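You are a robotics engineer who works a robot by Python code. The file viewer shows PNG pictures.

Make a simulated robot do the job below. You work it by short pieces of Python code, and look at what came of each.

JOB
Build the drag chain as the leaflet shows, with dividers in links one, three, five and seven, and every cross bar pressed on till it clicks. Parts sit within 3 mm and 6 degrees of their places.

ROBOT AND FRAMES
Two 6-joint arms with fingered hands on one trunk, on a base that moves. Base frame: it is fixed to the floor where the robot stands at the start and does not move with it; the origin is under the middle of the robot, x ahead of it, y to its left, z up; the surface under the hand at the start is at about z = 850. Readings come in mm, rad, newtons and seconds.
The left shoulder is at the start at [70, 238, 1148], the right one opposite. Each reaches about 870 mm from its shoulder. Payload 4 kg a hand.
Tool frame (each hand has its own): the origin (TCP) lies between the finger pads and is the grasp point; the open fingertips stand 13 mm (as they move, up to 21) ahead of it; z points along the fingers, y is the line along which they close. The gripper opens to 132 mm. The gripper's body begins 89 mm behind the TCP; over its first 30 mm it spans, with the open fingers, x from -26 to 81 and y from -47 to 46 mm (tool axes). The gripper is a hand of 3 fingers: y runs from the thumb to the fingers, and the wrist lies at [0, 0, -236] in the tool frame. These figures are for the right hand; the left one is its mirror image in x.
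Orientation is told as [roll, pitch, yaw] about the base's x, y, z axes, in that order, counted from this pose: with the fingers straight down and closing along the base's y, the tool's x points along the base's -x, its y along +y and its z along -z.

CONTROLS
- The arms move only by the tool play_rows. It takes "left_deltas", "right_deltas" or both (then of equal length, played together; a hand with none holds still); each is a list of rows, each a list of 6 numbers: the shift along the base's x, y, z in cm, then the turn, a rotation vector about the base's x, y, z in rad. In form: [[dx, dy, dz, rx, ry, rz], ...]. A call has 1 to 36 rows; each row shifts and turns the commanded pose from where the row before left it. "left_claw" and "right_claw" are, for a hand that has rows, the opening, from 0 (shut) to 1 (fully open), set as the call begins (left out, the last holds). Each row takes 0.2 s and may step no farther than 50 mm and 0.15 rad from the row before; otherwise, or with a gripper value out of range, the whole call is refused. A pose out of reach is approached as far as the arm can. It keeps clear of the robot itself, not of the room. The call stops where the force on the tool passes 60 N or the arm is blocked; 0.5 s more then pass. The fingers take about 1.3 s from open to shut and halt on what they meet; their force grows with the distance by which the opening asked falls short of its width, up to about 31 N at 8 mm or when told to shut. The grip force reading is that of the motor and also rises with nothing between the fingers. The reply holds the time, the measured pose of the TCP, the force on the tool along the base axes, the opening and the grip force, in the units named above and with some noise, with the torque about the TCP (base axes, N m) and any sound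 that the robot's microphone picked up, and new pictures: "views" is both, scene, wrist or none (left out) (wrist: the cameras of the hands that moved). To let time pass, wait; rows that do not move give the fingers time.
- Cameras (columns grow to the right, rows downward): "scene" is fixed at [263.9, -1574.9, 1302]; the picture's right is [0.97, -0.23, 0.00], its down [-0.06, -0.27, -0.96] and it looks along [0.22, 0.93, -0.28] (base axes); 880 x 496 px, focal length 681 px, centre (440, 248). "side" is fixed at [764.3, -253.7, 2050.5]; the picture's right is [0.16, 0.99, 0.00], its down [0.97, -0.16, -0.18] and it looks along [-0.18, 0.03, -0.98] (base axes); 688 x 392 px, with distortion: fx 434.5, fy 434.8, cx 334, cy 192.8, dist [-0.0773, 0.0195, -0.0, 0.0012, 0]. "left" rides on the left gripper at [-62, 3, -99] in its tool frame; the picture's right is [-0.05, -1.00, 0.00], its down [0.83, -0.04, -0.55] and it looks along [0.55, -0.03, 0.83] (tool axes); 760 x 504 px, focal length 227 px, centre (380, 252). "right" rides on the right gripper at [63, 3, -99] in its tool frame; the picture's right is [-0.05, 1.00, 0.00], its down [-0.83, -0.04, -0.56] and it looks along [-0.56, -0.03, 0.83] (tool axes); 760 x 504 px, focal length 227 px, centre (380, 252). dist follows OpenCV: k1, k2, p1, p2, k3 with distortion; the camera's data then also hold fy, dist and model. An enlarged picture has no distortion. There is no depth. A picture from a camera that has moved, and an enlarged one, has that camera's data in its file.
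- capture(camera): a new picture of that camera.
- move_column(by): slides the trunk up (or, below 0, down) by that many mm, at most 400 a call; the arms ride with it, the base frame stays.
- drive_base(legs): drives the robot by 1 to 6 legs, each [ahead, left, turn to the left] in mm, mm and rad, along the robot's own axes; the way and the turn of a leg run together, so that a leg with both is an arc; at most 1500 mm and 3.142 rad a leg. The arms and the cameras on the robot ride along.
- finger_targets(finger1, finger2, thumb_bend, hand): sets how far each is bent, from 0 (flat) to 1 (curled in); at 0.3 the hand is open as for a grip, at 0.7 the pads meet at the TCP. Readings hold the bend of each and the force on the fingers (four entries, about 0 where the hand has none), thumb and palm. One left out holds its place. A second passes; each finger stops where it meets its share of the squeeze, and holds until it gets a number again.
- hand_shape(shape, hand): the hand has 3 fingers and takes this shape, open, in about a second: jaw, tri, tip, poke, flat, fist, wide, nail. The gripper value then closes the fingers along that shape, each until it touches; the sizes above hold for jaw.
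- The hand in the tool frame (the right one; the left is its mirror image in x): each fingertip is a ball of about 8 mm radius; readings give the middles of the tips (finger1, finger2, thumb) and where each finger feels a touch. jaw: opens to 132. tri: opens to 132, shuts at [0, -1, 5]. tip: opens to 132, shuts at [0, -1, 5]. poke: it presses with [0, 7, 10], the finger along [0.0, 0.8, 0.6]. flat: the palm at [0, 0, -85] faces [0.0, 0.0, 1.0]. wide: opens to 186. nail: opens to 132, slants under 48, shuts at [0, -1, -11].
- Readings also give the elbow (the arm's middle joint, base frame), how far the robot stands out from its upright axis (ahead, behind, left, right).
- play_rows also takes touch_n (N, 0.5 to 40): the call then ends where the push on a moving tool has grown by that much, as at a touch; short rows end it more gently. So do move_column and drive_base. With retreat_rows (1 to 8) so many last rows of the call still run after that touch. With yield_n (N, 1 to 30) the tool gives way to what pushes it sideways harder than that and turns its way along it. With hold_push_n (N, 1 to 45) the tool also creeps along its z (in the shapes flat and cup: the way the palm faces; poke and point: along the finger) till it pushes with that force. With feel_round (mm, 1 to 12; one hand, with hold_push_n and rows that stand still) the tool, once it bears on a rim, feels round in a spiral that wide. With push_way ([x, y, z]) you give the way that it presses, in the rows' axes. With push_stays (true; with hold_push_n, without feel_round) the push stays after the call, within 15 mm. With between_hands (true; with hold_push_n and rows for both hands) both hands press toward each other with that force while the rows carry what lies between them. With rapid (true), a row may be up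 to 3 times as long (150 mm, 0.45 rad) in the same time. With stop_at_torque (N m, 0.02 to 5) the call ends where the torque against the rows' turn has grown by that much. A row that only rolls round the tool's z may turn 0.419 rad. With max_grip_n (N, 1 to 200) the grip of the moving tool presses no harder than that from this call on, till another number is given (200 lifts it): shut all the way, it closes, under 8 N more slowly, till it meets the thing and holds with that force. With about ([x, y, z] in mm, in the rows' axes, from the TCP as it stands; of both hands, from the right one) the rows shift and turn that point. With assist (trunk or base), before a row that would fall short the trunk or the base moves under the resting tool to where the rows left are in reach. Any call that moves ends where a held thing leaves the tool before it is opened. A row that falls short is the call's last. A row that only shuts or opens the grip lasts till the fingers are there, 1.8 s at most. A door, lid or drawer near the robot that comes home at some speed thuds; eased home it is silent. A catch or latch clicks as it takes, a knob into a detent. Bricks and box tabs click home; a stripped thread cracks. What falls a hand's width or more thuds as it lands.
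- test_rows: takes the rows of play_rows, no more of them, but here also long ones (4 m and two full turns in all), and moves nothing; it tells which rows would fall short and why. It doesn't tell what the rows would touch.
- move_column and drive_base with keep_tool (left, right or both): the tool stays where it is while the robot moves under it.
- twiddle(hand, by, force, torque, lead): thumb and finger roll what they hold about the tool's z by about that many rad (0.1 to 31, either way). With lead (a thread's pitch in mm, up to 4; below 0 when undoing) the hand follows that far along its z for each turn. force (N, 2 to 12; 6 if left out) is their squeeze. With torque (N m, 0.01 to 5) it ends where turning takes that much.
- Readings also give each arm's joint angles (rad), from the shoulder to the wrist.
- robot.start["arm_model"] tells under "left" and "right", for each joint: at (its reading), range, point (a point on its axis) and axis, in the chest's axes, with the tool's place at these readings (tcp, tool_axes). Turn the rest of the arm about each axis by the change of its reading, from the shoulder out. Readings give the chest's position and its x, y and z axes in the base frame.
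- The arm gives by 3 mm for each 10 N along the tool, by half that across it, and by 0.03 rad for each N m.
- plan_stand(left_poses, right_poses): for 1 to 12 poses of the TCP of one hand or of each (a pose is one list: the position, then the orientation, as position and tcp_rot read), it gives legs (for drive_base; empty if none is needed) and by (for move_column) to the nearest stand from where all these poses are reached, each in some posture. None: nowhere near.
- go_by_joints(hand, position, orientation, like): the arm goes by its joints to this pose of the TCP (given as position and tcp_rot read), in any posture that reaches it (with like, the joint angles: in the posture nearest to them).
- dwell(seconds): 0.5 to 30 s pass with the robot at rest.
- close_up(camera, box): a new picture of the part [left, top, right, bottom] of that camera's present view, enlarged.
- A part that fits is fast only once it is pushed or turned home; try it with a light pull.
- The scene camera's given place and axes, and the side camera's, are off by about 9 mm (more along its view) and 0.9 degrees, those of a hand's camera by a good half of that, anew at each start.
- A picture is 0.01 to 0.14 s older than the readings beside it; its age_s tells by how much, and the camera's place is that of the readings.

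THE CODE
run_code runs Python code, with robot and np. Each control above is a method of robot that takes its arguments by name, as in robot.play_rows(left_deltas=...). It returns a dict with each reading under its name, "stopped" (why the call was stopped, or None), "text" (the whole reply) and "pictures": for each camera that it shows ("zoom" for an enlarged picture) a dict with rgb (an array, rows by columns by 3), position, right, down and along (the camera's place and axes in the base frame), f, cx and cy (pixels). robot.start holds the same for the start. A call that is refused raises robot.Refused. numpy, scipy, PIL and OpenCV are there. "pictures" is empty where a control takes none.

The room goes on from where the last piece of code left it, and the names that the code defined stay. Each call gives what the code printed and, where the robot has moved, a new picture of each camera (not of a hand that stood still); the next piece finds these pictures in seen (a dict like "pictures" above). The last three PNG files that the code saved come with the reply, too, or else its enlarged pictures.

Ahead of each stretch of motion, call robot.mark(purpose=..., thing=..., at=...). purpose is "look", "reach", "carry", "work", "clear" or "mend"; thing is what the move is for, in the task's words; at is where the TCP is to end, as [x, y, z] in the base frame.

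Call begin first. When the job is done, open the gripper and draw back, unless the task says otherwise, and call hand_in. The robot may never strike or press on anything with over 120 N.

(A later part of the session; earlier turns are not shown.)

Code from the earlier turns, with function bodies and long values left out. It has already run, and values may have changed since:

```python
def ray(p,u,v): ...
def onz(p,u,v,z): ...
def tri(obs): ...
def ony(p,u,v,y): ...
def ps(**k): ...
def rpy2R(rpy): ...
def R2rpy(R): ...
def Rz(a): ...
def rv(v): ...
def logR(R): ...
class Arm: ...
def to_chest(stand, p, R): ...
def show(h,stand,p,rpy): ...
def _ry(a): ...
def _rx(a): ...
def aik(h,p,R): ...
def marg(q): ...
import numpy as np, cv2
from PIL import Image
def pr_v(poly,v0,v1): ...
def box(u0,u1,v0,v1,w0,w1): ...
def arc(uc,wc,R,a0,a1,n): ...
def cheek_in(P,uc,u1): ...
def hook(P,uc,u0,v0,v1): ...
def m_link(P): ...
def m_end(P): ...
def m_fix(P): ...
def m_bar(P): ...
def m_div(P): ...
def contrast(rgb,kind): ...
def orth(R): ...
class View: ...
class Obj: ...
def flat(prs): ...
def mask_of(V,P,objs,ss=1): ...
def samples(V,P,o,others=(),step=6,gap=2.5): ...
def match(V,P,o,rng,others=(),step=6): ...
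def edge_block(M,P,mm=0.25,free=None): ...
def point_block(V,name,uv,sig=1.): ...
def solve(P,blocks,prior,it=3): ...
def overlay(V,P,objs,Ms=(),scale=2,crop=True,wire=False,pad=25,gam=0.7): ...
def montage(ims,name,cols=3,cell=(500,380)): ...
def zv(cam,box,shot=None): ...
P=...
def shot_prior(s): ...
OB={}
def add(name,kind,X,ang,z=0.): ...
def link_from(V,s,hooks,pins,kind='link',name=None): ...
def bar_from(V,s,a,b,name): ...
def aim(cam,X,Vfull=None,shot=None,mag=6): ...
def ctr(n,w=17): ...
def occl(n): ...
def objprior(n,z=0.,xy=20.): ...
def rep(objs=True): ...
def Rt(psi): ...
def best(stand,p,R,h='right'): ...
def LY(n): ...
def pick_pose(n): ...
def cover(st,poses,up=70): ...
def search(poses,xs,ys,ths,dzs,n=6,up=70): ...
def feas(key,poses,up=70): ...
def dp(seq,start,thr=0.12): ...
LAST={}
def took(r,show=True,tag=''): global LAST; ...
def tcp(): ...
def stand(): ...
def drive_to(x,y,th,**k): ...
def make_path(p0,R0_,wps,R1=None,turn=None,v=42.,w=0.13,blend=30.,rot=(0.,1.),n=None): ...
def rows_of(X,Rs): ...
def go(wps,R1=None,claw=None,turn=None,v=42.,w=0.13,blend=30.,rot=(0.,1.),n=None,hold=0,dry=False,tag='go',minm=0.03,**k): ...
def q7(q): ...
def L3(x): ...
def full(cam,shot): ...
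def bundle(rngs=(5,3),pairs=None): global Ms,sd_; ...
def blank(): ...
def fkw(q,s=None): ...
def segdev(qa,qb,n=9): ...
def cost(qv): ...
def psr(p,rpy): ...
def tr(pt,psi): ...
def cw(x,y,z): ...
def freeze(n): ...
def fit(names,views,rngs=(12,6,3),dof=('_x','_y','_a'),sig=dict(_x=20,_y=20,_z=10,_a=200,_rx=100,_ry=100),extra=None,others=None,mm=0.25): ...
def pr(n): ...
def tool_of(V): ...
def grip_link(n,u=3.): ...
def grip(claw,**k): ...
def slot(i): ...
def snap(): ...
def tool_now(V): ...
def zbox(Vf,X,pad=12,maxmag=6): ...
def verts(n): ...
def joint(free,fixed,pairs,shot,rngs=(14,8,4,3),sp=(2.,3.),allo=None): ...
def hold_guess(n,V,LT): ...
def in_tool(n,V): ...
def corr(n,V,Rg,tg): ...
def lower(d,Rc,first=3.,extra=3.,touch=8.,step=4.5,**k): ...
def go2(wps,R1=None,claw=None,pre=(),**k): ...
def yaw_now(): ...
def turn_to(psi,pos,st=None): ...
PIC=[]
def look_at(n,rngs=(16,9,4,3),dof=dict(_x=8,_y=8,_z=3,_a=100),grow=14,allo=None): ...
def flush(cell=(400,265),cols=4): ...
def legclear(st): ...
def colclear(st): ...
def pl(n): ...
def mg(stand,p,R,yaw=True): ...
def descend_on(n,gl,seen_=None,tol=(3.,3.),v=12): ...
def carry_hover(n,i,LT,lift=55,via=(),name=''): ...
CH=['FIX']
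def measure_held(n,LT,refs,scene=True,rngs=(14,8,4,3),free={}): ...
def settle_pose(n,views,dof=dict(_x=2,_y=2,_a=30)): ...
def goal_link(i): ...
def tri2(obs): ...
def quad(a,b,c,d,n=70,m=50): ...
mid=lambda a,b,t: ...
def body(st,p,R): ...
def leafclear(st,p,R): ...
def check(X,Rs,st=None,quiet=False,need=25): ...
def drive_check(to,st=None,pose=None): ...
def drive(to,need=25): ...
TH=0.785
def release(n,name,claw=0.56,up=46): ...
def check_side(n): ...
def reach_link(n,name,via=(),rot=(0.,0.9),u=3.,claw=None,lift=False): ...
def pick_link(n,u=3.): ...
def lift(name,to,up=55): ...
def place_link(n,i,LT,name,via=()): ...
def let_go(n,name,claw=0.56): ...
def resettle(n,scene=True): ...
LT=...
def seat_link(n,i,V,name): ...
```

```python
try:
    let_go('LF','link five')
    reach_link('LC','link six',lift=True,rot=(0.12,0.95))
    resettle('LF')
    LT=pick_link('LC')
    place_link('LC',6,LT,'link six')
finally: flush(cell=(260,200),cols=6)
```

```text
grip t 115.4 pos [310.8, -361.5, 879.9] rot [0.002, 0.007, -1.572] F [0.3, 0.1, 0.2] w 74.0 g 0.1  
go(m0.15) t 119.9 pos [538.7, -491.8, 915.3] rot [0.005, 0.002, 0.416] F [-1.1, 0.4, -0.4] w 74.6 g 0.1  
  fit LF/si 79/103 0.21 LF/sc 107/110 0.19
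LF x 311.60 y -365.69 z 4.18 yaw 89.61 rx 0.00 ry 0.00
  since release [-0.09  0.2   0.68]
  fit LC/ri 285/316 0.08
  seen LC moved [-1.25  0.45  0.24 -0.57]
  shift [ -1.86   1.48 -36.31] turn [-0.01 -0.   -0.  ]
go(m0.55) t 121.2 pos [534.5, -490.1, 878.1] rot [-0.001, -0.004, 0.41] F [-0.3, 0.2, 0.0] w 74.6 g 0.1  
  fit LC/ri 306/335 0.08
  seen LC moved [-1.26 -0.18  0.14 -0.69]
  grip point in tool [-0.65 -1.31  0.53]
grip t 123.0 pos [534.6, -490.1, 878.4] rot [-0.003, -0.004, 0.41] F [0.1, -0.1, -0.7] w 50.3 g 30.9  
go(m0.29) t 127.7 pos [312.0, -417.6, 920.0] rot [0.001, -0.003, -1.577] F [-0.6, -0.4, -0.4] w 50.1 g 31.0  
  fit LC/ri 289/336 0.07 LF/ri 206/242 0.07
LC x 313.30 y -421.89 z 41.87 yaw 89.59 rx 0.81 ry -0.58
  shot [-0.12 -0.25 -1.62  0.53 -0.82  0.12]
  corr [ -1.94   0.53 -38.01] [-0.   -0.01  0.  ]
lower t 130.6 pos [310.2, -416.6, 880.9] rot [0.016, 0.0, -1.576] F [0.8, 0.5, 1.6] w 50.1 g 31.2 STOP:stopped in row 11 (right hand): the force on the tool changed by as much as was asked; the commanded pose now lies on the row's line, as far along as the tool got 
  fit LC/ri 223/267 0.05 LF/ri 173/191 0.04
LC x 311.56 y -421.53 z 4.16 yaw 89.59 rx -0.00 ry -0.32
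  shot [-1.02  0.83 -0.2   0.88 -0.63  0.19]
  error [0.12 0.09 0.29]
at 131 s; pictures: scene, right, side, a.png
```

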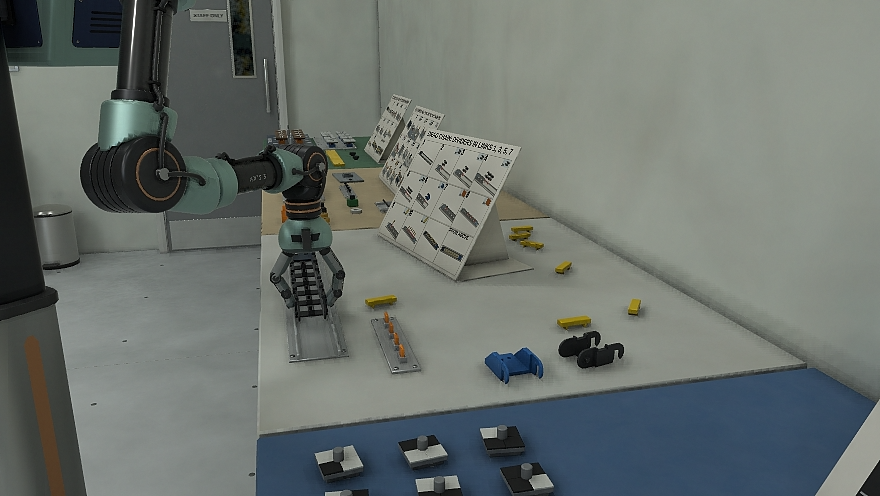

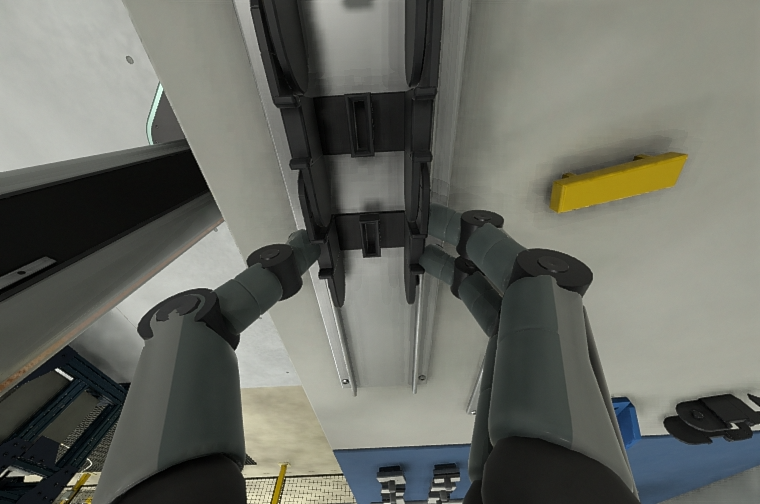

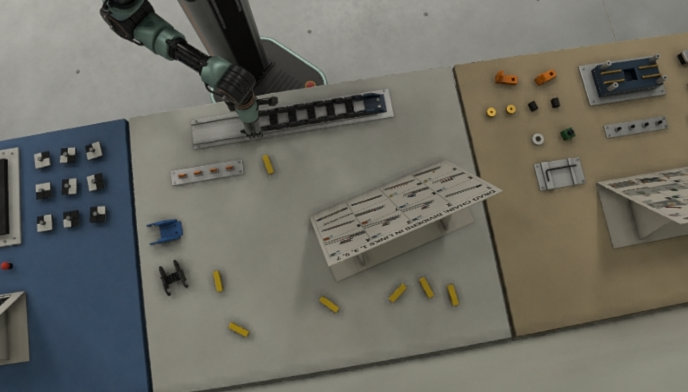

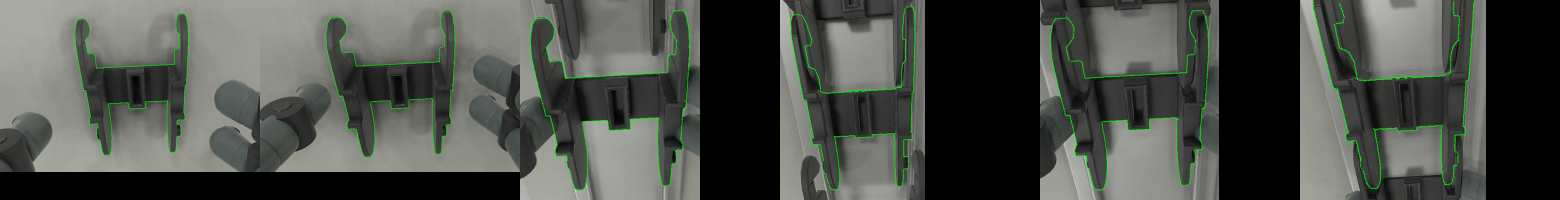

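```python
def srch(poses,xs,ys,ths,dzs=(1449,),up=55,n=5):
    out=[]
    for th in ths:
        for x in xs:
            if colclear((x,0,np.radians(th)))<35: continue
            for y in ys:
                if legclear(np.array((x,y,np.radians(th))))<45: continue
                for z in dzs:
                    st=(x,y,np.radians(th),z);m=1
                    for ps_ in poses:
                        m=min(m,cover(st,[ps_],up))
                        if m<0.02: break
                    if m>=0.02: out.append((float(round(m,2)),x,y,th,z))
    out.sort(reverse=True);return out[:n]
gE=grip_link('LE');gN=grip_link('END',0.)
R_=dict(xs=range(-160,141,15),ys=range(-620,-200,15),ths=(15,25,35,45,55))
print(srch([gE,pl(7),gN,pl(8)],**R_));print(srch([gE,pl(7)],**R_));print(srch([gN,pl(8)],**R_));print(srch([pl(7),gN,pl(8)],**R_))
blank()
```

```text
[(0.04, 35, -365, 25, 1449)]
[(0.16, 20, -380, 35, 1449), (0.16, 20, -395, 35, 1449), (0.15, -25, -485, 45, 1449), (0.14, 35, -380, 35, 1449), (0.13, 95, -290, 15, 1449)]
[(0.21, -100, -590, 45, 1449), (0.2, -85, -590, 45, 1449), (0.2, -100, -605, 45, 1449), (0.2, -115, -605, 45, 1449), (0.2, -115, -620, 45, 1449)]
[(0.17, -115, -575, 45, 1449), (0.16, -115, -560, 45, 1449), (0.15, -100, -560, 45, 1449), (0.14, -115, -545, 45, 1449), (0.14, -130, -590, 45, 1449)]
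at 131 s; pictures: none, as the robot has not moved
```

```python
st=(35,-365,np.radians(25),1449)
for nm,(p_,a_) in dict(LE=gE,p7=pl(7),END=gN,p8=pl(8)).items(): print(nm,[best(st,p_+[0,0,dz],Rt(a_))[0] for dz in (0,55)])
def dpick(i): return (OB['d%d'%i].world(P,np.array([0,0,23.+4])),-np.pi/2)
def dplace(i): return (slot(i)[0]+[0,0,28],-np.pi/2)
R2=dict(xs=range(-200,141,20),ys=range(-620,100,20),ths=(0,15,25,35,45),n=4)
for i,k in((1,1),(2,3),(3,5),(4,7)): print(i,k,srch([dpick(i),dplace(k)],**R2))
print('all',srch([dpick(1),dpick(4),dplace(1),dplace(7)],**R2))
print('1,3',srch([dpick(1),dpick(2),dplace(1),dplace(3)],**R2))
print('5,7',srch([dpick(3),dpick(4),dplace(5),dplace(7)],**R2))
blank()
```

```text
LE [array([ 0.6 ,  0.61,  0.47,  0.53, -1.21,  1.17]), array([ 0.44,  0.69,  0.84,  0.63, -1.42,  1.31])]
p7 [array([-0.67, -0.12,  2.14, -0.09, -1.46,  0.37]), array([-0.7 , -0.16,  2.32, -0.13, -1.62,  0.32])]
END [array([-0.17,  0.83,  1.34,  0.88, -1.25, -2.96]), array([-0.28,  1.02,  1.52,  1.03, -1.26, -2.83])]
p8 [array([-0.75,  0.18,  2.17,  0.13, -1.41,  0.54]), array([-0.79,  0.25,  2.35,  0.18, -1.55,  0.61])]
1 1 [(0.21, -200, -100, 25, 1449), (0.2, -120, 20, 15, 1449), (0.2, -200, -80, 25, 1449), (0.2, -200, -120, 25, 1449)]
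2 3 [(0.24, -20, 40, 0, 1449), (0.23, -120, -60, 15, 1449), (0.23, -140, -60, 15, 1449), (0.22, -20, 20, 0, 1449)]
3 5 [(0.35, -20, -20, 0, 1449), (0.3, -20, -40, 0, 1449), (0.29, -140, -120, 15, 1449), (0.28, -40, -40, 0, 1449)]
4 7 [(0.39, -40, -100, 0, 1449), (0.38, -20, -100, 0, 1449), (0.38, -20, -120, 0, 1449), (0.36, 0, -120, 0, 1449)]
all []
1,3 [(0.19, -200, -120, 25, 1449), (0.17, -120, -20, 15, 1449), (0.15, -100, 0, 15, 1449), (0.14, -100, -20, 15, 1449)]
5,7 [(0.26, -20, -60, 0, 1449), (0.24, -140, -160, 15, 1449), (0.23, -20, -80, 0, 1449), (0.23, -120, -160, 15, 1449)]
at 131 s; pictures: none, as the robot has not moved
```

```python
try:
    let_go('LC','link six');p,R=tcp();go2([p+[0,0,50]],v=22)
    robot.mark(purpose='reach',thing='link seven',at=L3(grip_link('LE')[0]))
    drive((20,-385,np.radians(35)))
    resettle('LC')
    reach_link('LE','link seven',rot=(0.,0.9))
    LT=pick_link('LE')
    place_link('LE',7,LT,'link seven')
finally: flush(cell=(260,200),cols=6)
R2=dict(xs=range(-160,161,20),ys=range(-400,41,20),ths=(-10,0,10,20,30),n=4)
print(srch([gN,pl(8)],**R2))
```

```text
grip t 131.8 pos [310.0, -416.9, 880.6] rot [0.016, 0.0, -1.576] F [0.7, 0.4, -0.3] w 73.0 g 0.0  
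go(m0.30) t 133.1 pos [310.7, -416.9, 931.1] rot [0.016, 0.0, -1.576] F [-0.2, 0.0, 0.1] w 73.1 g 0.1  
  drive clearances (leaflet, legs, column) [206. 228. 201.] hand ends at [ 400. -442.  931.]
drive t 134.9 pos [402.9, -443.4, 931.2] rot [0.016, -0.002, -1.749] F [0.5, -0.7, 0.2] w 72.8 g 0.1  
  stand [  24.5  -383.8     0.61 1449.3 ] [21.6, -387.5, 0.611]
  fit LC/si 51/99 0.24 LC/sc 135/139 0.18
LC x 311.13 y -421.09 z 4.18 yaw 89.55 rx 0.00 ry 0.00
  since release [-0.43  0.43 -0.72]
go(m0.30) t 138.4 pos [711.1, -702.9, 914.6] rot [0.001, 0.0, -2.887] F [-0.5, 0.6, -0.2] w 72.8 g 0.0  
  fit LE/ri 239/312 0.06
  seen LE moved [ 0.55 -1.14 -0.76 -0.27]
  shift [  1.54  -0.5  -35.71] turn [ 0. -0.  0.]
go(m0.60) t 139.5 pos [712.8, -702.2, 876.7] rot [0.001, 0.0, -2.887] F [-0.1, -0.6, 0.3] w 72.8 g 0.0  
  fit LE/ri 239/324 0.06
  seen LE moved [ 0.74 -0.6  -0.77 -1.3 ]
  grip point in tool [ 0.4   0.83 -0.71]
grip t 141.1 pos [712.9, -701.9, 876.5] rot [0.001, 0.0, -2.887] F [0.5, 0.4, 0.0] w 49.4 g 31.3  
go(m0.19) t 146.1 pos [308.3, -475.2, 919.3] rot [-0.002, 0.001, -1.571] F [0.6, -0.5, -0.6] w 49.4 g 31.1  
  fit LE/ri 290/329 0.08 LC/ri 197/237 0.08
LE x 309.81 y -478.84 z 42.81 yaw 90.16 rx 1.21 ry -0.20
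  shot [-0.57  0.44 -0.2   0.78 -0.26 -0.68]
  corr [  1.28   1.47 -38.94] [ 0.01 -0.02 -0.01]
lower t 149.1 pos [310.4, -474.3, 879.9] rot [0.019, 0.01, -1.579] F [-0.2, 0.2, 1.3] w 49.4 g 31.5 STOP:stopped in row 11 (right hand): the force on the tool changed by as much as was asked; the commanded pose now lies on the row's line, as far along as the tool got 
  fit LE/ri 221/263 0.06 LC/ri 161/179 0.05
LE x 310.83 y -477.32 z 4.18 yaw 89.41 rx 0.02 ry -0.32
  shot [-0.35 -0.12 -0.62  0.72  0.02 -0.73]
  error [-0.34  0.3   0.3 ]
[(0.29, 140, -160, -10, 1449), (0.28, 120, -200, -10, 1449), (0.28, 100, -220, -10, 1449), (0.27, 140, -180, -10, 1449)]
at 149 s; pictures: scene, right, left, side, a.png
```

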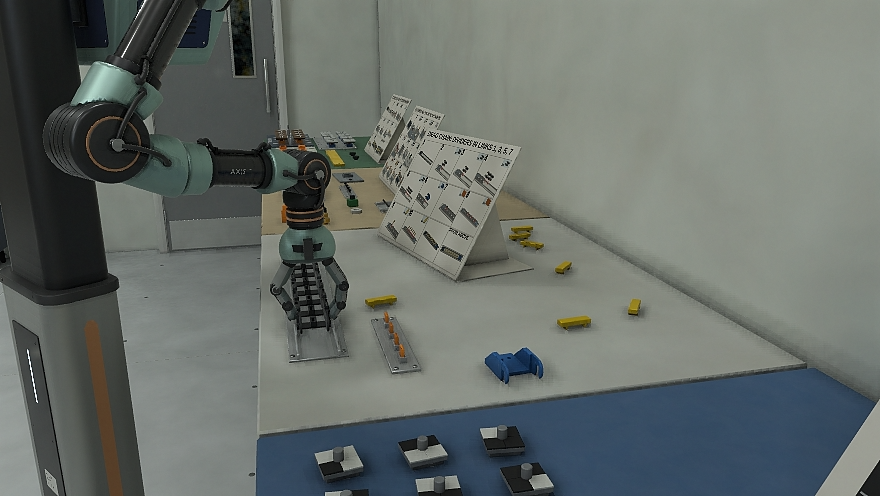

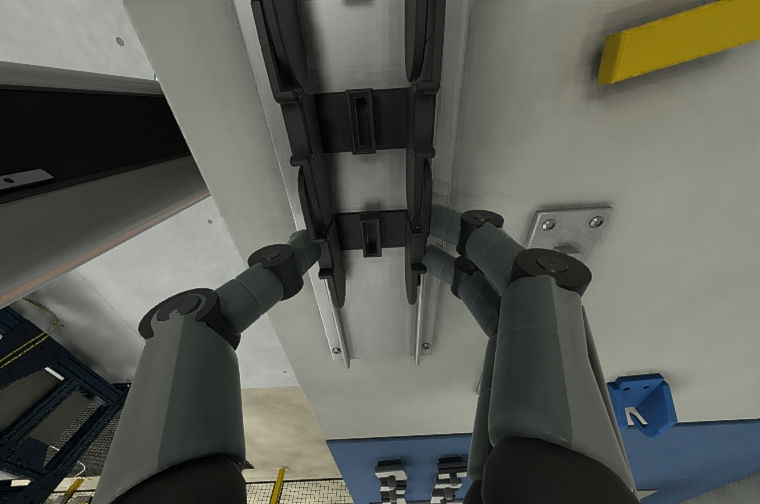

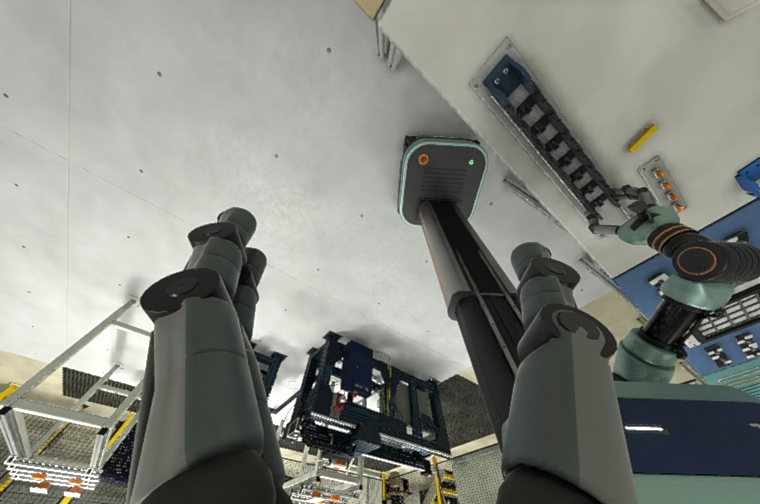

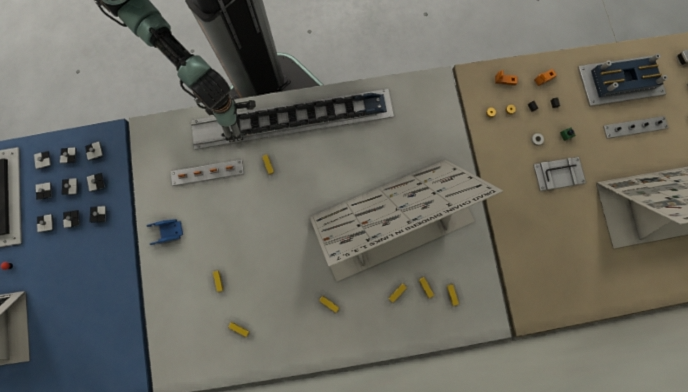

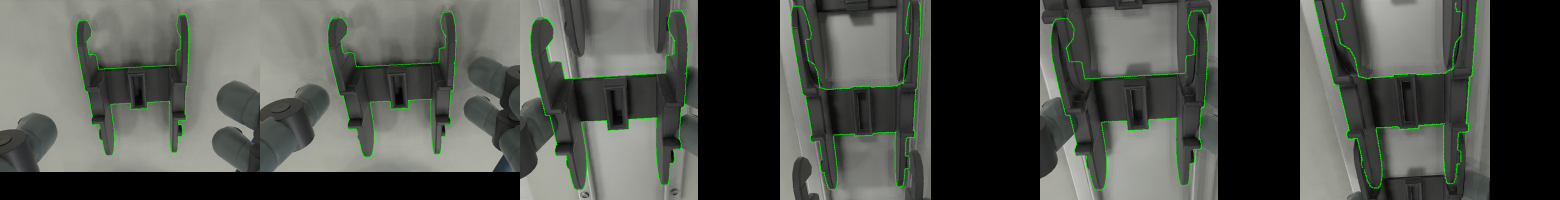

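```python
gN=grip_link('END',1.)
for st in (stand(),(80,-200,0,1449),(60,-210,0,1449),(40,-180,0,1449)):
    print(np.array(st))
    for nm,(p_,a_) in dict(END=gN,p8=pl(8)).items(): print('  ',nm,[best(st,p_+[0,0,dz],Rt(a_))[0] for dz in (0,55)])
blank()
```

```text
[  20.6  -384.5     0.61 1449.7 ]
   END [array([-0.49,  1.05,  1.38,  1.15, -1.  , -2.81]), None]
   p8 [array([-0.85,  0.31,  2.18,  0.21, -1.32,  0.79]), array([-0.91,  0.44,  2.37,  0.27, -1.42,  0.93])]
[  80 -200    0 1449]
   END [array([ 0.49,  0.51,  0.74,  0.46, -1.32,  2.68]), array([ 0.42,  0.58,  1.01,  0.52, -1.5 ,  2.77])]
   p8 [array([-0.61,  0.49,  2.05,  0.4 , -1.39,  0.22]), array([-0.66,  0.67,  2.23,  0.52, -1.46,  0.39])]
[  60 -210    0 1449]
   END [array([ 0.59,  0.47,  0.62,  0.4 , -1.29,  2.67]), array([ 0.5 ,  0.53,  0.92,  0.46, -1.49,  2.75])]
   p8 [array([-0.54,  0.41,  2.03,  0.35, -1.46,  0.18]), array([-0.57,  0.56,  2.2 ,  0.46, -1.56,  0.32])]
[  40 -180    0 1449]
   END [None, array([ 0.69,  0.53,  0.6 ,  0.4 , -1.38,  2.63])]
   p8 [array([-0.49,  0.52,  1.96,  0.46, -1.43,  0.19]), array([-0.52,  0.69,  2.13,  0.59, -1.5 ,  0.34])]
at 149 s; pictures: none, as the robot has not moved
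```

```python
try:
    let_go('LE','link seven');p,R=tcp();go2([p+[0,0,52]],v=22)
    robot.mark(purpose='reach',thing='end bracket',at=L3(gN[0]))
    drive((80,-200,0.))
    resettle('LE')
    reach_link('END','end bracket',rot=(0.,0.95),u=1.)
    LT=pick_link('END',1.)
    carry_hover('END',8,LT,name='end bracket')
    VR=measure_held('END',LT,['LE'],scene=True);print(goal_link(8)[1])
finally: flush(cell=(320,260),cols=5)
```

```text
grip t 150.3 pos [311.9, -473.2, 878.9] rot [0.019, 0.01, -1.579] F [-0.1, -0.3, 0.3] w 73.3 g 0.0  
go(m0.18) t 151.5 pos [311.1, -473.1, 931.1] rot [0.019, 0.01, -1.579] F [-0.5, -0.4, 0.3] w 73.3 g 0.0  
  drive clearances (leaflet, legs, column) [285. 123. 200.] hand ends at [ 267. -439.  931.]
drive t 153.8 pos [266.0, -441.2, 932.2] rot [0.019, 0.012, -2.191] F [-0.8, -0.6, 0.2] w 73.3 g 0.1  
  stand [  78.9 -200.6   -0.  1449.8] [75.5, -199.1, -0.003]
  fit LE/si 70/101 0.19 LE/sc 120/125 0.17
LE x 312.18 y -476.38 z 4.18 yaw 89.48 rx 0.00 ry 0.00
  since release [1.36 0.94 1.16]
go(m0.18) t 159.3 pos [582.2, -717.6, 911.9] rot [0.001, 0.005, 1.648] F [-0.5, -0.3, -0.1] w 73.3 g 0.0  
  fit END/ri 247/262 0.07
  seen END moved [-0.22 -0.58  0.41  1.51]
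  shift [ -0.95  -2.2  -35.4 ] turn [0. 0. 0.]
go(m0.26) t 160.5 pos [580.3, -718.6, 876.3] rot [0.002, -0.003, 1.648] F [0.5, 0.8, 0.8] w 73.3 g 0.1  
  fit END/ri 266/280 0.05
  seen END moved [-0.08 -0.69  0.33  1.01]
  grip point in tool [ 0.54 -0.2  -0.43]
grip t 162.2 pos [580.2, -718.8, 876.3] rot [0.0, -0.001, 1.648] F [-0.7, -1.0, -0.4] w 50.0 g 30.9  
go(m0.29) t 168.9 pos [311.3, -531.7, 920.4] rot [0.001, -0.005, -1.579] F [-0.4, 0.2, -0.7] w 50.0 g 30.8  
  fit END/ri 222/280 0.06 LE/ri 211/237 0.07
END x 310.90 y -533.33 z 43.46 yaw 89.04 rx 0.79 ry -0.29
  fit END/ri 221/284 0.13 LE/ri 212/236 0.12 END/sc 77/87 0.11 LE/sc 62/62 0.47
END x 311.61 y -533.68 z 43.70 yaw 89.46 rx 0.87 ry -1.15
  shot [-0.07  0.81  1.19 -2.66  1.53  5.32]
[ 311.17 -533.05  856.58]
at 169 s; pictures: scene, right, left, side, a.png
```

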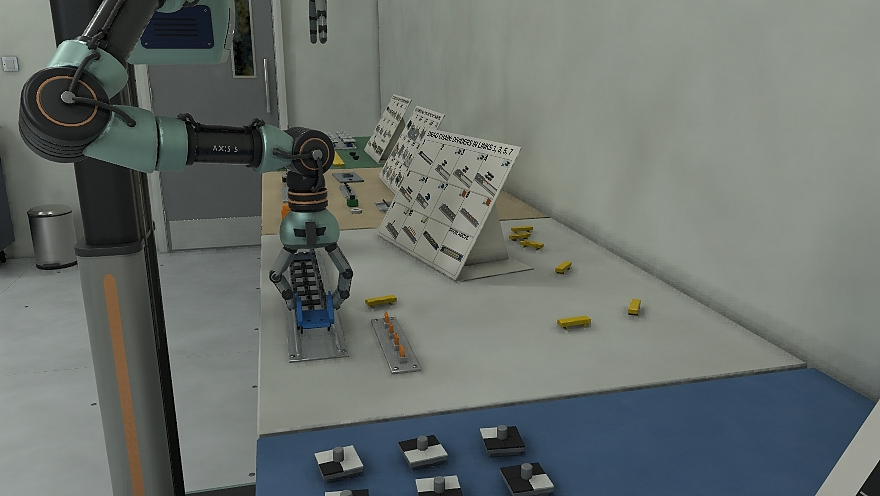

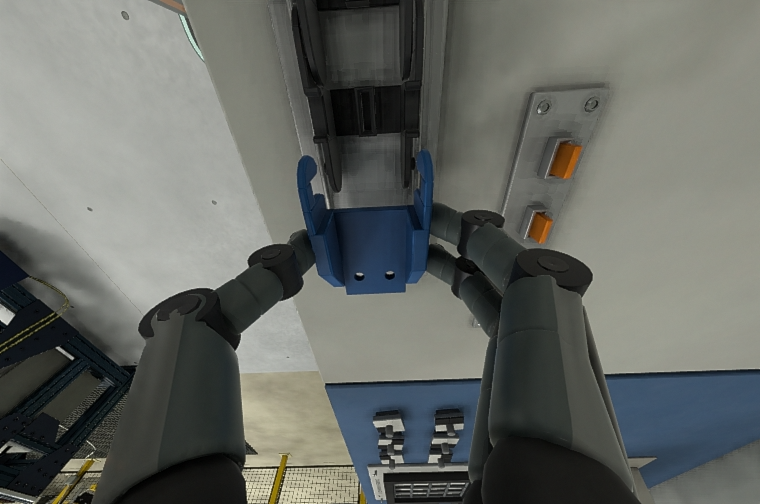

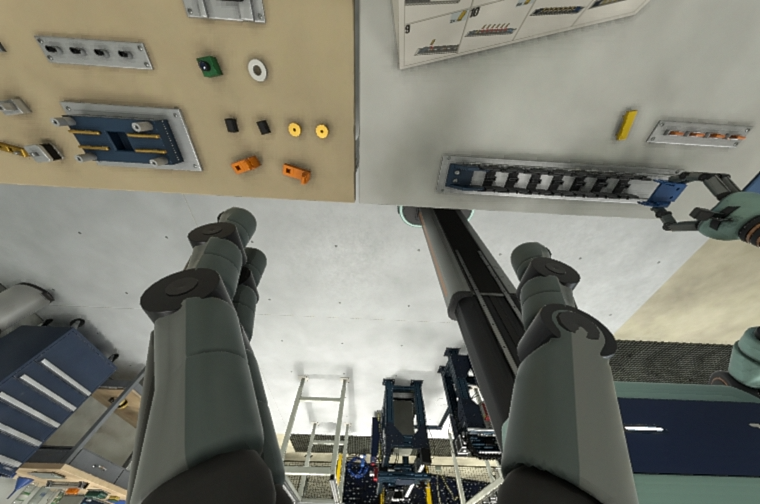

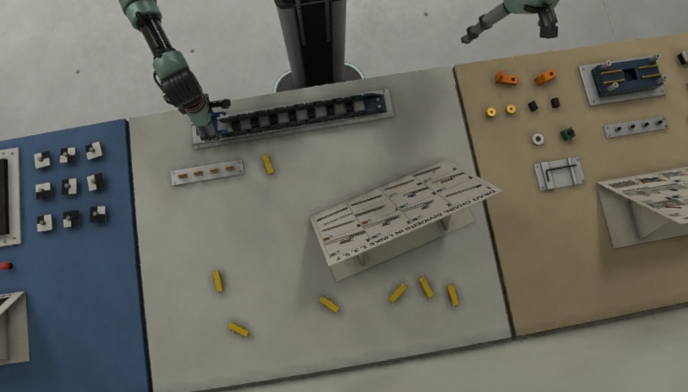

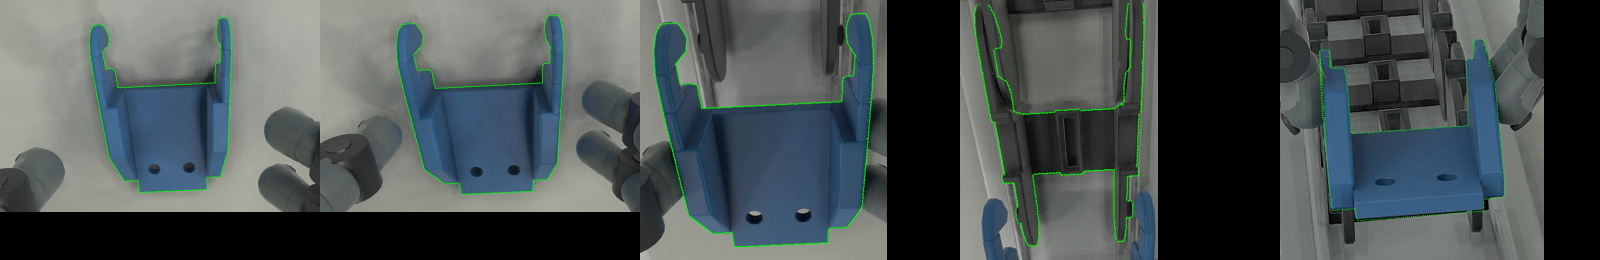

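```python
def survey(names,use_scene=True,use_left=False,show=True):
    Ws=[aim('side',ctr(CH[1])+[0,0,0]),aim('side',ctr(CH[6]))]
    pairs=[(W,[n for n in names if 20<W.proj(P,ctr(n))[0]<W.rgb.shape[1]-20]) for W in Ws]
    if use_scene: pairs+=[(aim('scene',ctr(CH[3])),names),(aim('scene',ctr(CH[6])),names)]
    free={n:dict(_x=1,_y=1.5,_a=8) for n in names if n!='FIX'}
    k=dict(P);allo=list(dict.fromkeys(CH+names))
    import io,contextlib
    with contextlib.redirect_stdout(io.StringIO()): joint(free,[],pairs,None,(5,3),allo=allo)
    for n in free:
        i=CH.index(n);o,a=slot(i);print('  ',i,n,'off place',np.array([P[n+'_x']-o[0],P[n+'_y']-o[1],np.degrees(P[n+'_a']/1e3-a)]),'moved',np.array([P[n+d]-k[n+d] for d in('_x','_y')]))
    return pairs
P['LE_x'],P['LE_y']=312.18,-476.38
CH.append('END');pairs=survey(CH[1:8]);CH.pop()
VR=measure_held('END',LT,['LE'],scene=True,free={'LE':dict(_x=0.3,_y=0.3,_a=4)});pr('LE');print(goal_link(8)[1])
PIC.append(overlay(pairs[1][0],P,[OB[n] for n in CH[4:]],scale=2));flush(cell=(400,300))
```

```text
1 LA off place [ 0.25  0.07 -0.62] moved [-0.02  0.02]
   2 LB off place [-0.13  0.01 -0.58] moved [ 0.13 -0.46]
   3 LG off place [-0.58 -0.49 -0.15] moved [ 0.1  -0.42]
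   4 LD off place [-0.43 -0.48 -0.31] moved [0.27 0.23]
   5 LF off place [-0.42  0.07 -0.37] moved [-0.16  0.15]
   6 LC off place [ 0.27  1.33 -0.07] moved [0.61 0.94]
   7 LE off place [ 0.65  1.13 -0.32] moved [-0.05 -0.2 ]
  fit END/ri 223/278 0.06 LE/ri 208/239 0.07
END x 311.54 y -533.08 z 43.39 yaw 89.09 rx 0.80 ry -0.31
  fit END/ri 225/282 0.11 LE/ri 209/241 0.08 END/sc 85/94 0.13 LE/sc 62/62 0.09
END x 311.73 y -533.75 z 43.66 yaw 89.21 rx 0.53 ry -1.12
  shot [-0.17  0.87  1.25 -2.51 -0.82 -0.12]
LE x 312.19 y -476.97 z 4.18 yaw 89.53 rx 0.00 ry 0.00
[ 311.68 -533.17  856.58]
at 169 s; pictures: a.png
```

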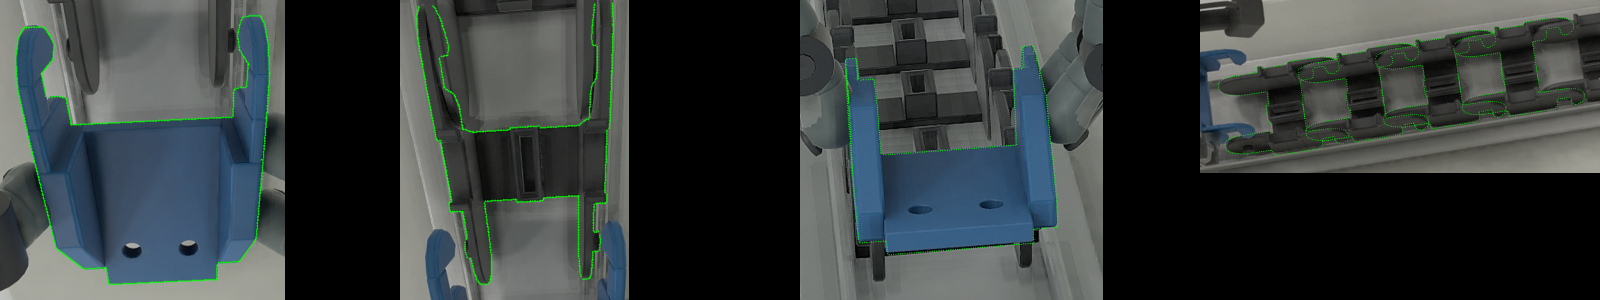

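```python
try:
    P['LE_x'],P['LE_y']=312.15,-476.75
    VR=measure_held('END',LT,['LE'],scene=False)
    VR,LT=seat_link('END',8,VR,'end bracket');print(OB['END'].pose(P)[1]-goal_link(8)[1],slot(8)[0])
    Wc=aim('scene',ctr('END'));PIC.append(overlay(Wc,P,[OB['END']],scale=2,pad=50))
finally: flush(cell=(320,260),cols=5)
```

```text
fit END/ri 222/279 0.06 LE/ri 209/241 0.07
END x 311.53 y -533.24 z 43.42 yaw 89.06 rx 0.80 ry -0.31
  shot [-0.19  0.22  1.08  0.25  0.48 -0.95]
  corr [  0.06   0.41 -39.55] [ 0.   -0.01  0.01]
lower t 171.5 pos [311.5, -532.5, 880.7] rot [0.013, 0.004, -1.565] F [-0.4, -1.8, 4.1] w 50.0 g 31.1  
  fit END/ri 148/214 0.06 LE/ri 154/179 0.06
END x 311.89 y -532.82 z 4.08 yaw 89.81 rx -0.02 ry 0.02
  shot [-0.16  0.78 -0.1   1.22  1.3  -1.93]
[0.25 0.12 0.2 ] [ 311.26 -533.7   856.88]
at 172 s; pictures: scene, right, side, a.png
```

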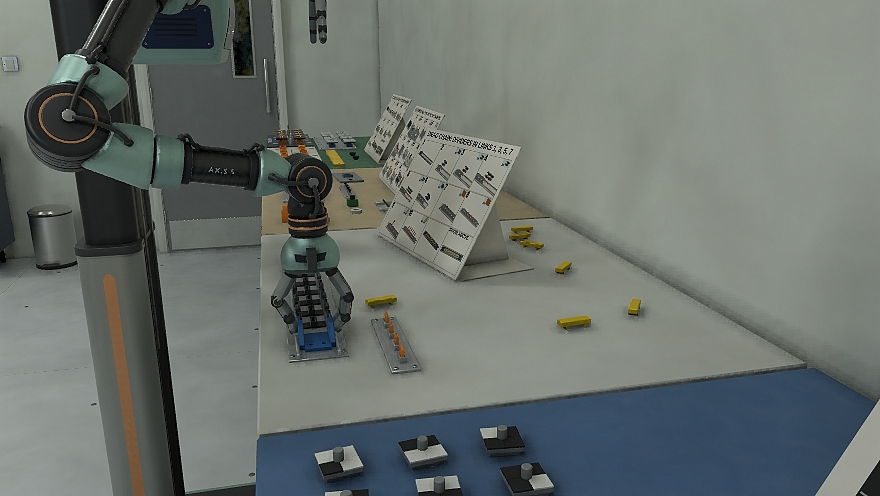

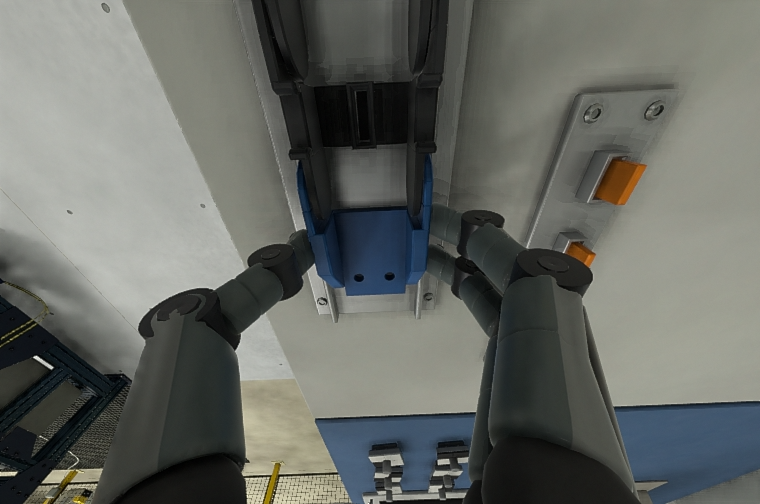

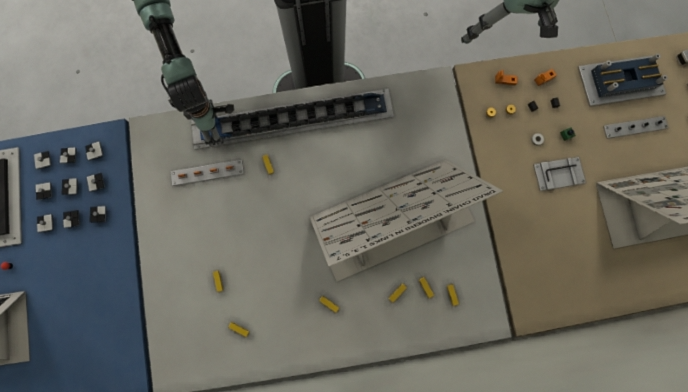

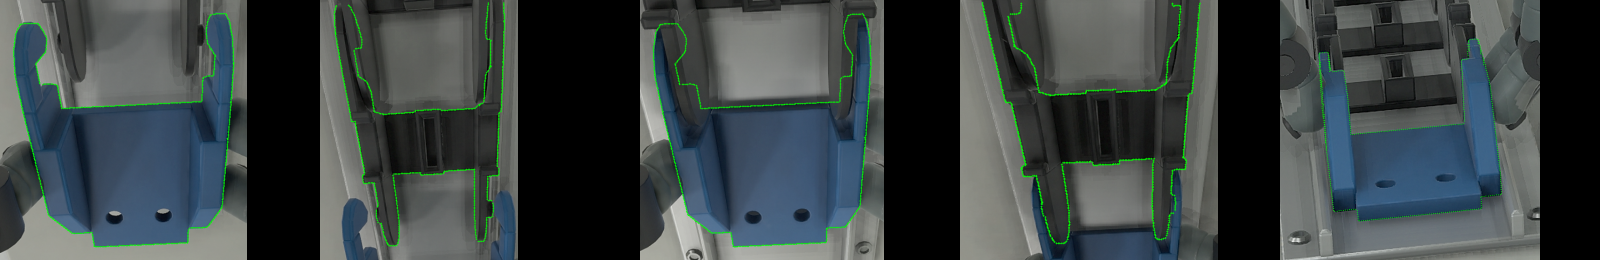

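```python
AL=np.radians(20.7)
def dpick(i): return (OB['d%d'%i].world(P,np.array([0,0,23.+4])),-AL)
def dplace(i): return (slot(i)[0]+[0,0,26],-AL)
def bplace(i,psi=0.): return (slot(i)[0]+[0,0,34],psi)
R2=dict(xs=range(-300,101,20),ys=range(-400,120,20),ths=(-10,0,8,15,25,35),dzs=(1449,1490),n=3,up=40)
print('here d4',cover(stand(),[dpick(4)],40),'d3',cover(stand(),[dpick(3)],40))
print('A',srch([dplace(1),dpick(3),dpick(1),dplace(7)],**R2))
print('B',srch([dplace(1),dpick(2),dpick(1),dplace(5)],**R2))
print('C',srch([dplace(3),dpick(3),dpick(1),dplace(7)],**R2))
print('D',srch([dplace(1),dpick(1),dplace(3)],**R2))
blank()
```

```text
here d4 0.3165882128294387 d3 0.4523332639258638
A [(0.17, -220, -240, 35, 1490), (0.17, -260, -260, 35, 1449), (0.15, -260, -280, 35, 1449)]
B [(0.22, -260, -240, 35, 1449), (0.21, -220, -220, 35, 1490), (0.2, -200, -120, 25, 1449)]
C [(0.26, -260, -320, 35, 1449), (0.25, -100, -100, 15, 1490), (0.25, -180, -200, 25, 1490)]
D [(0.25, -60, 60, 8, 1449), (0.25, -200, -100, 25, 1449), (0.25, -260, -220, 35, 1449)]
at 172 s; pictures: none, as the robot has not moved
```

```python
try:
    let_go('END','end bracket');p,R=tcp()
    g,psi=dpick(4);g[2]=P['zt']+4+21.6+0.5;hv=g+[0,0,30]
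    robot.mark(purpose='reach',thing='divider for link one',at=L3(g))
    go2([p+[0,0,55],hv+[0,0,22],hv],Rt(psi),turn=turn_to(psi,hv),v=35,w=0.145,blend=[24,14],rot=(0.15,0.95))
    r=took(robot.hand_shape(shape='tip',hand='right'));print(r['right_fingertips'],r['right_bend'],r['right_shape']);print(r['text'][-200:])
    resettle('END')
    Wc=aim('scene',tcp()[0]+[0,0,20],mag=3.5);PIC.append(Wc.rgb)
finally: flush(cell=(880,496))
```

```text
grip t 173.9 pos [311.7, -532.9, 878.5] rot [0.013, 0.005, -1.565] F [0.7, -0.1, 0.1] w 73.6 g 0.0  
go(m0.32) t 176.7 pos [430.4, -646.6, 907.4] rot [-0.002, -0.004, -0.363] F [0.1, 0.4, -0.1] w 74.0 g 0.1  
 t 177.6 pos [430.8, -646.7, 907.6] rot [-0.004, -0.007, -0.365] F [0.4, -0.4, -0.3] w 131.1 g 0.1  
[[11.9, 73.8, 4.9], [-12.5, 72.5, 4.8], [0.1, -73.4, 4.6]] [0.3, 0.3, 0.31] tip
x, y, heading: [75.6, -198.9, -0.003]
stands out: [402.0, 268.0, 582.0, 530.0]
chest position: [81.9, -200.6, 1448.9]
chest axes: [[1.0, -0.002, -0.0012], [0.002, 1.0, 0.0001], [0.0012, -0.0001, 1.0]]
  fit END/si 68/82 0.17 END/sc 117/138 0.16
END x 311.89 y -532.41 z 4.18 yaw 89.92 rx 0.00 ry 0.00
  since release [0.01 0.41 1.84]
at 178 s; pictures: scene, right, side, a.png
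```

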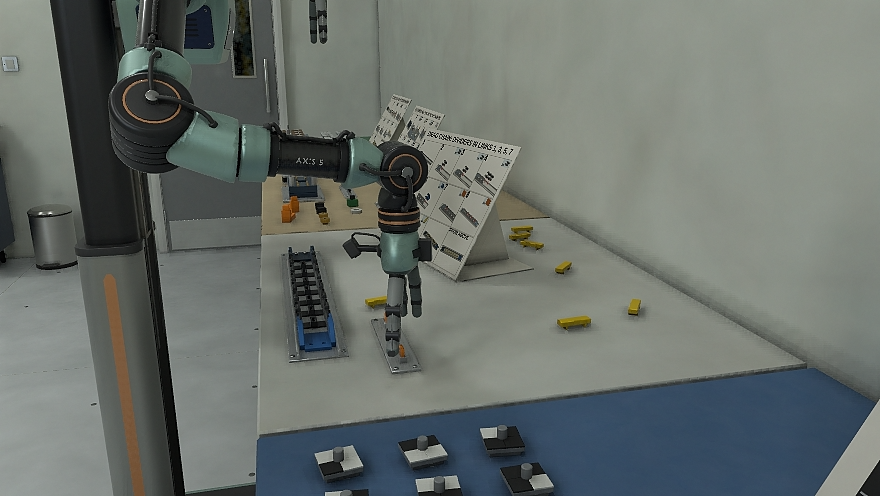

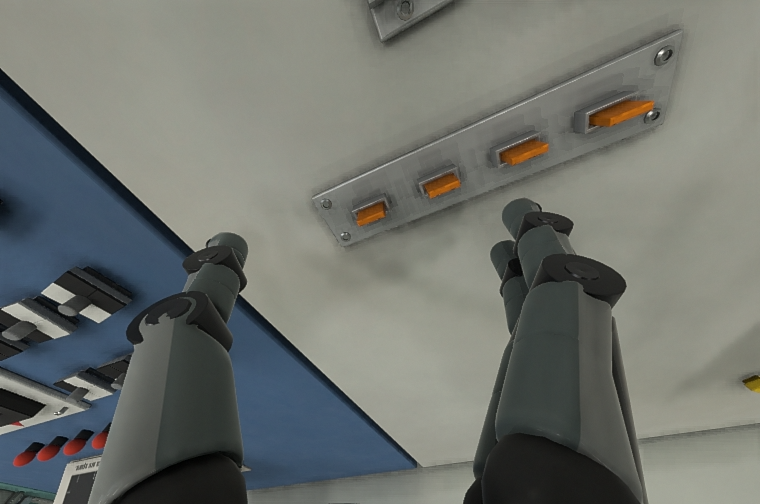

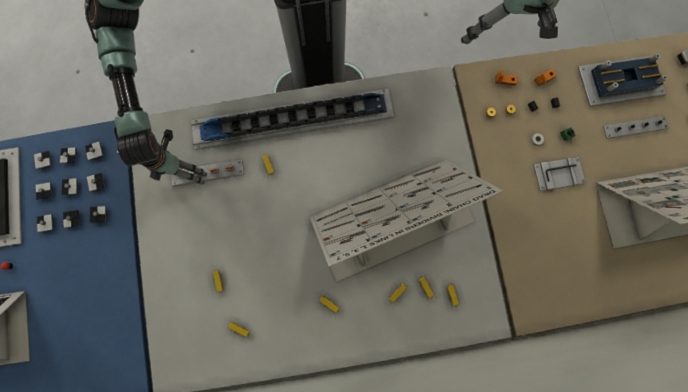

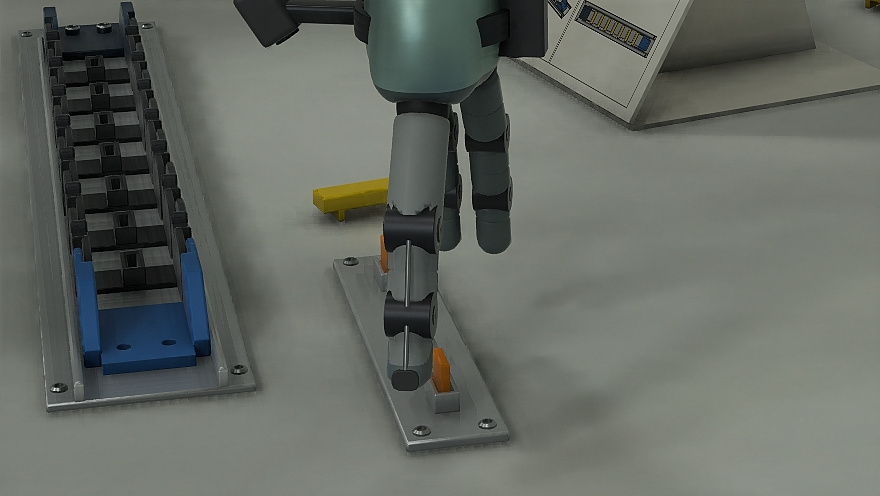

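```python
r=grip(0.17);print(r['right_fingertips'],r['right_bend'],r['right_shape'])
VR=snap();W=zv('right',[280,150,480,300],VR.shot);PIC.append(W.rgb)
Wc=aim('scene',tcp()[0]+[0,0,10],mag=5);PIC.append(Wc.rgb);flush(cell=(760,500))
```

```text
grip t 180.2 pos [430.7, -646.5, 907.6] rot [-0.002, -0.007, -0.365] F [0.1, -0.5, 0.4] w 22.7 g 0.0  
[[11.9, 17.3, 4.2], [-12.1, 17.4, 5.8], [0.3, -19.3, 4.4]] [0.64, 0.64, 0.63] tip
at 180 s; pictures: scene, right, side, a.png
```

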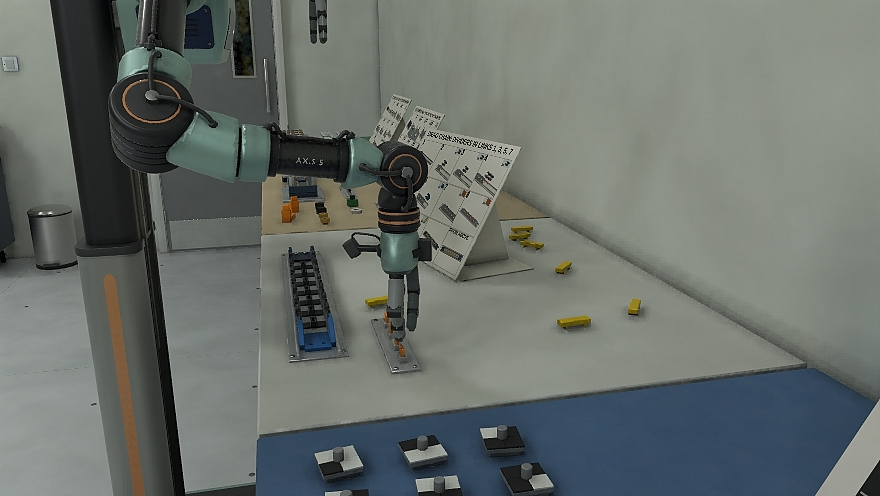

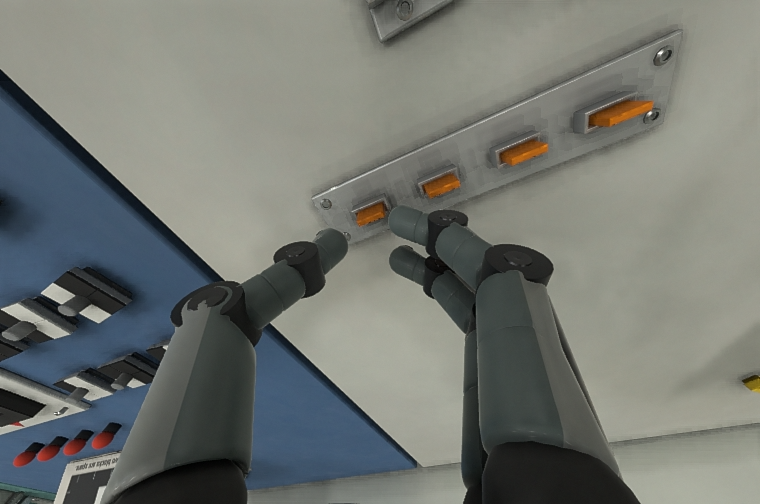

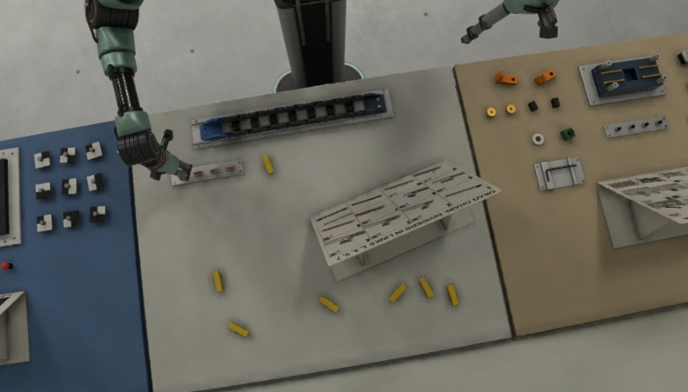

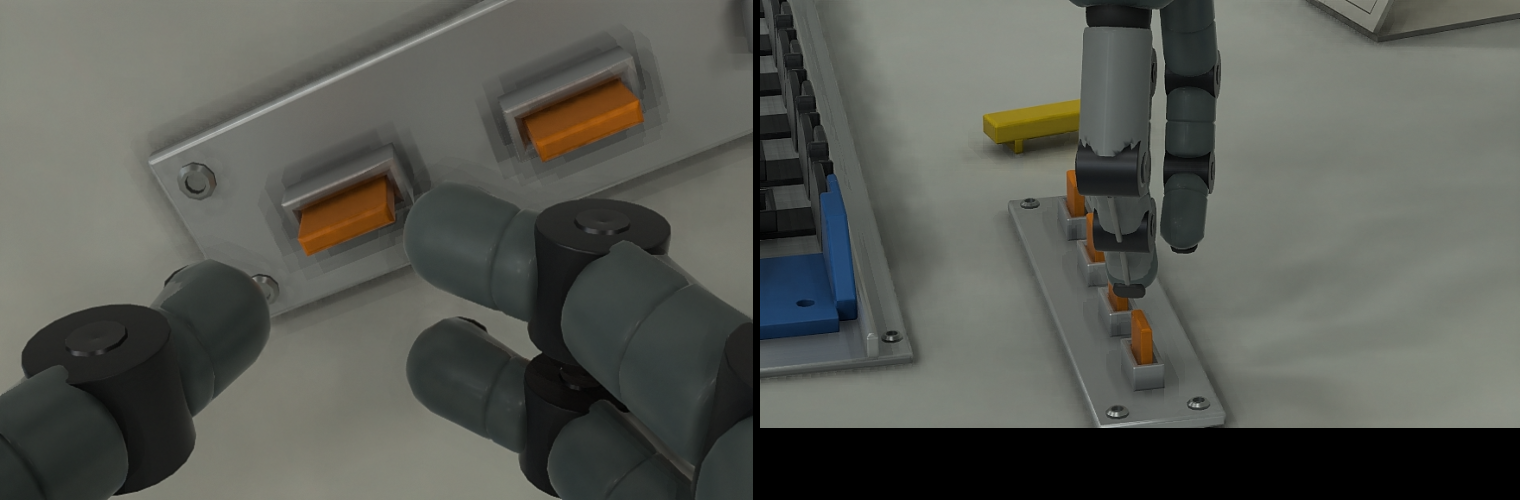

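```python
def sphere_pts(V,c,r,n=90):
    R,t=V.pose(P);d=c-t;L=np.linalg.norm(d);d/=L;a=np.cross(d,R[1]);a/=np.linalg.norm(a);b=np.cross(d,a);th=np.linspace(0,2*np.pi,n,endpoint=False)[:,None]
    return V.proj(P,c-d*r*r/L+r*np.sqrt(1-r*r/L/L)*(a*np.cos(th)+b*np.sin(th)))
def draw_tips(im,V,scale=1,tips=None,r=8.):
    pt,Rr=tool_now(V)
    for f in (tips if tips is not None else LAST['right_fingertips']):
        for q in sphere_pts(V,pt+Rr@np.array(f),r): cv2.circle(im,(int(q[0]*scale),int(q[1]*scale)),1,(0,255,255),-1)
    return im
W=zv('right',[305,190,445,285],VR.shot)
im=overlay(W,P,[OB['d4']],scale=2,crop=False);draw_tips(im,W,2,[[12,17.6,5],[-12,17.6,5],[0,-19.2,4.3]]);Image.fromarray(im).save('a.png')
```

```text
at 180 s; pictures: a.png
```

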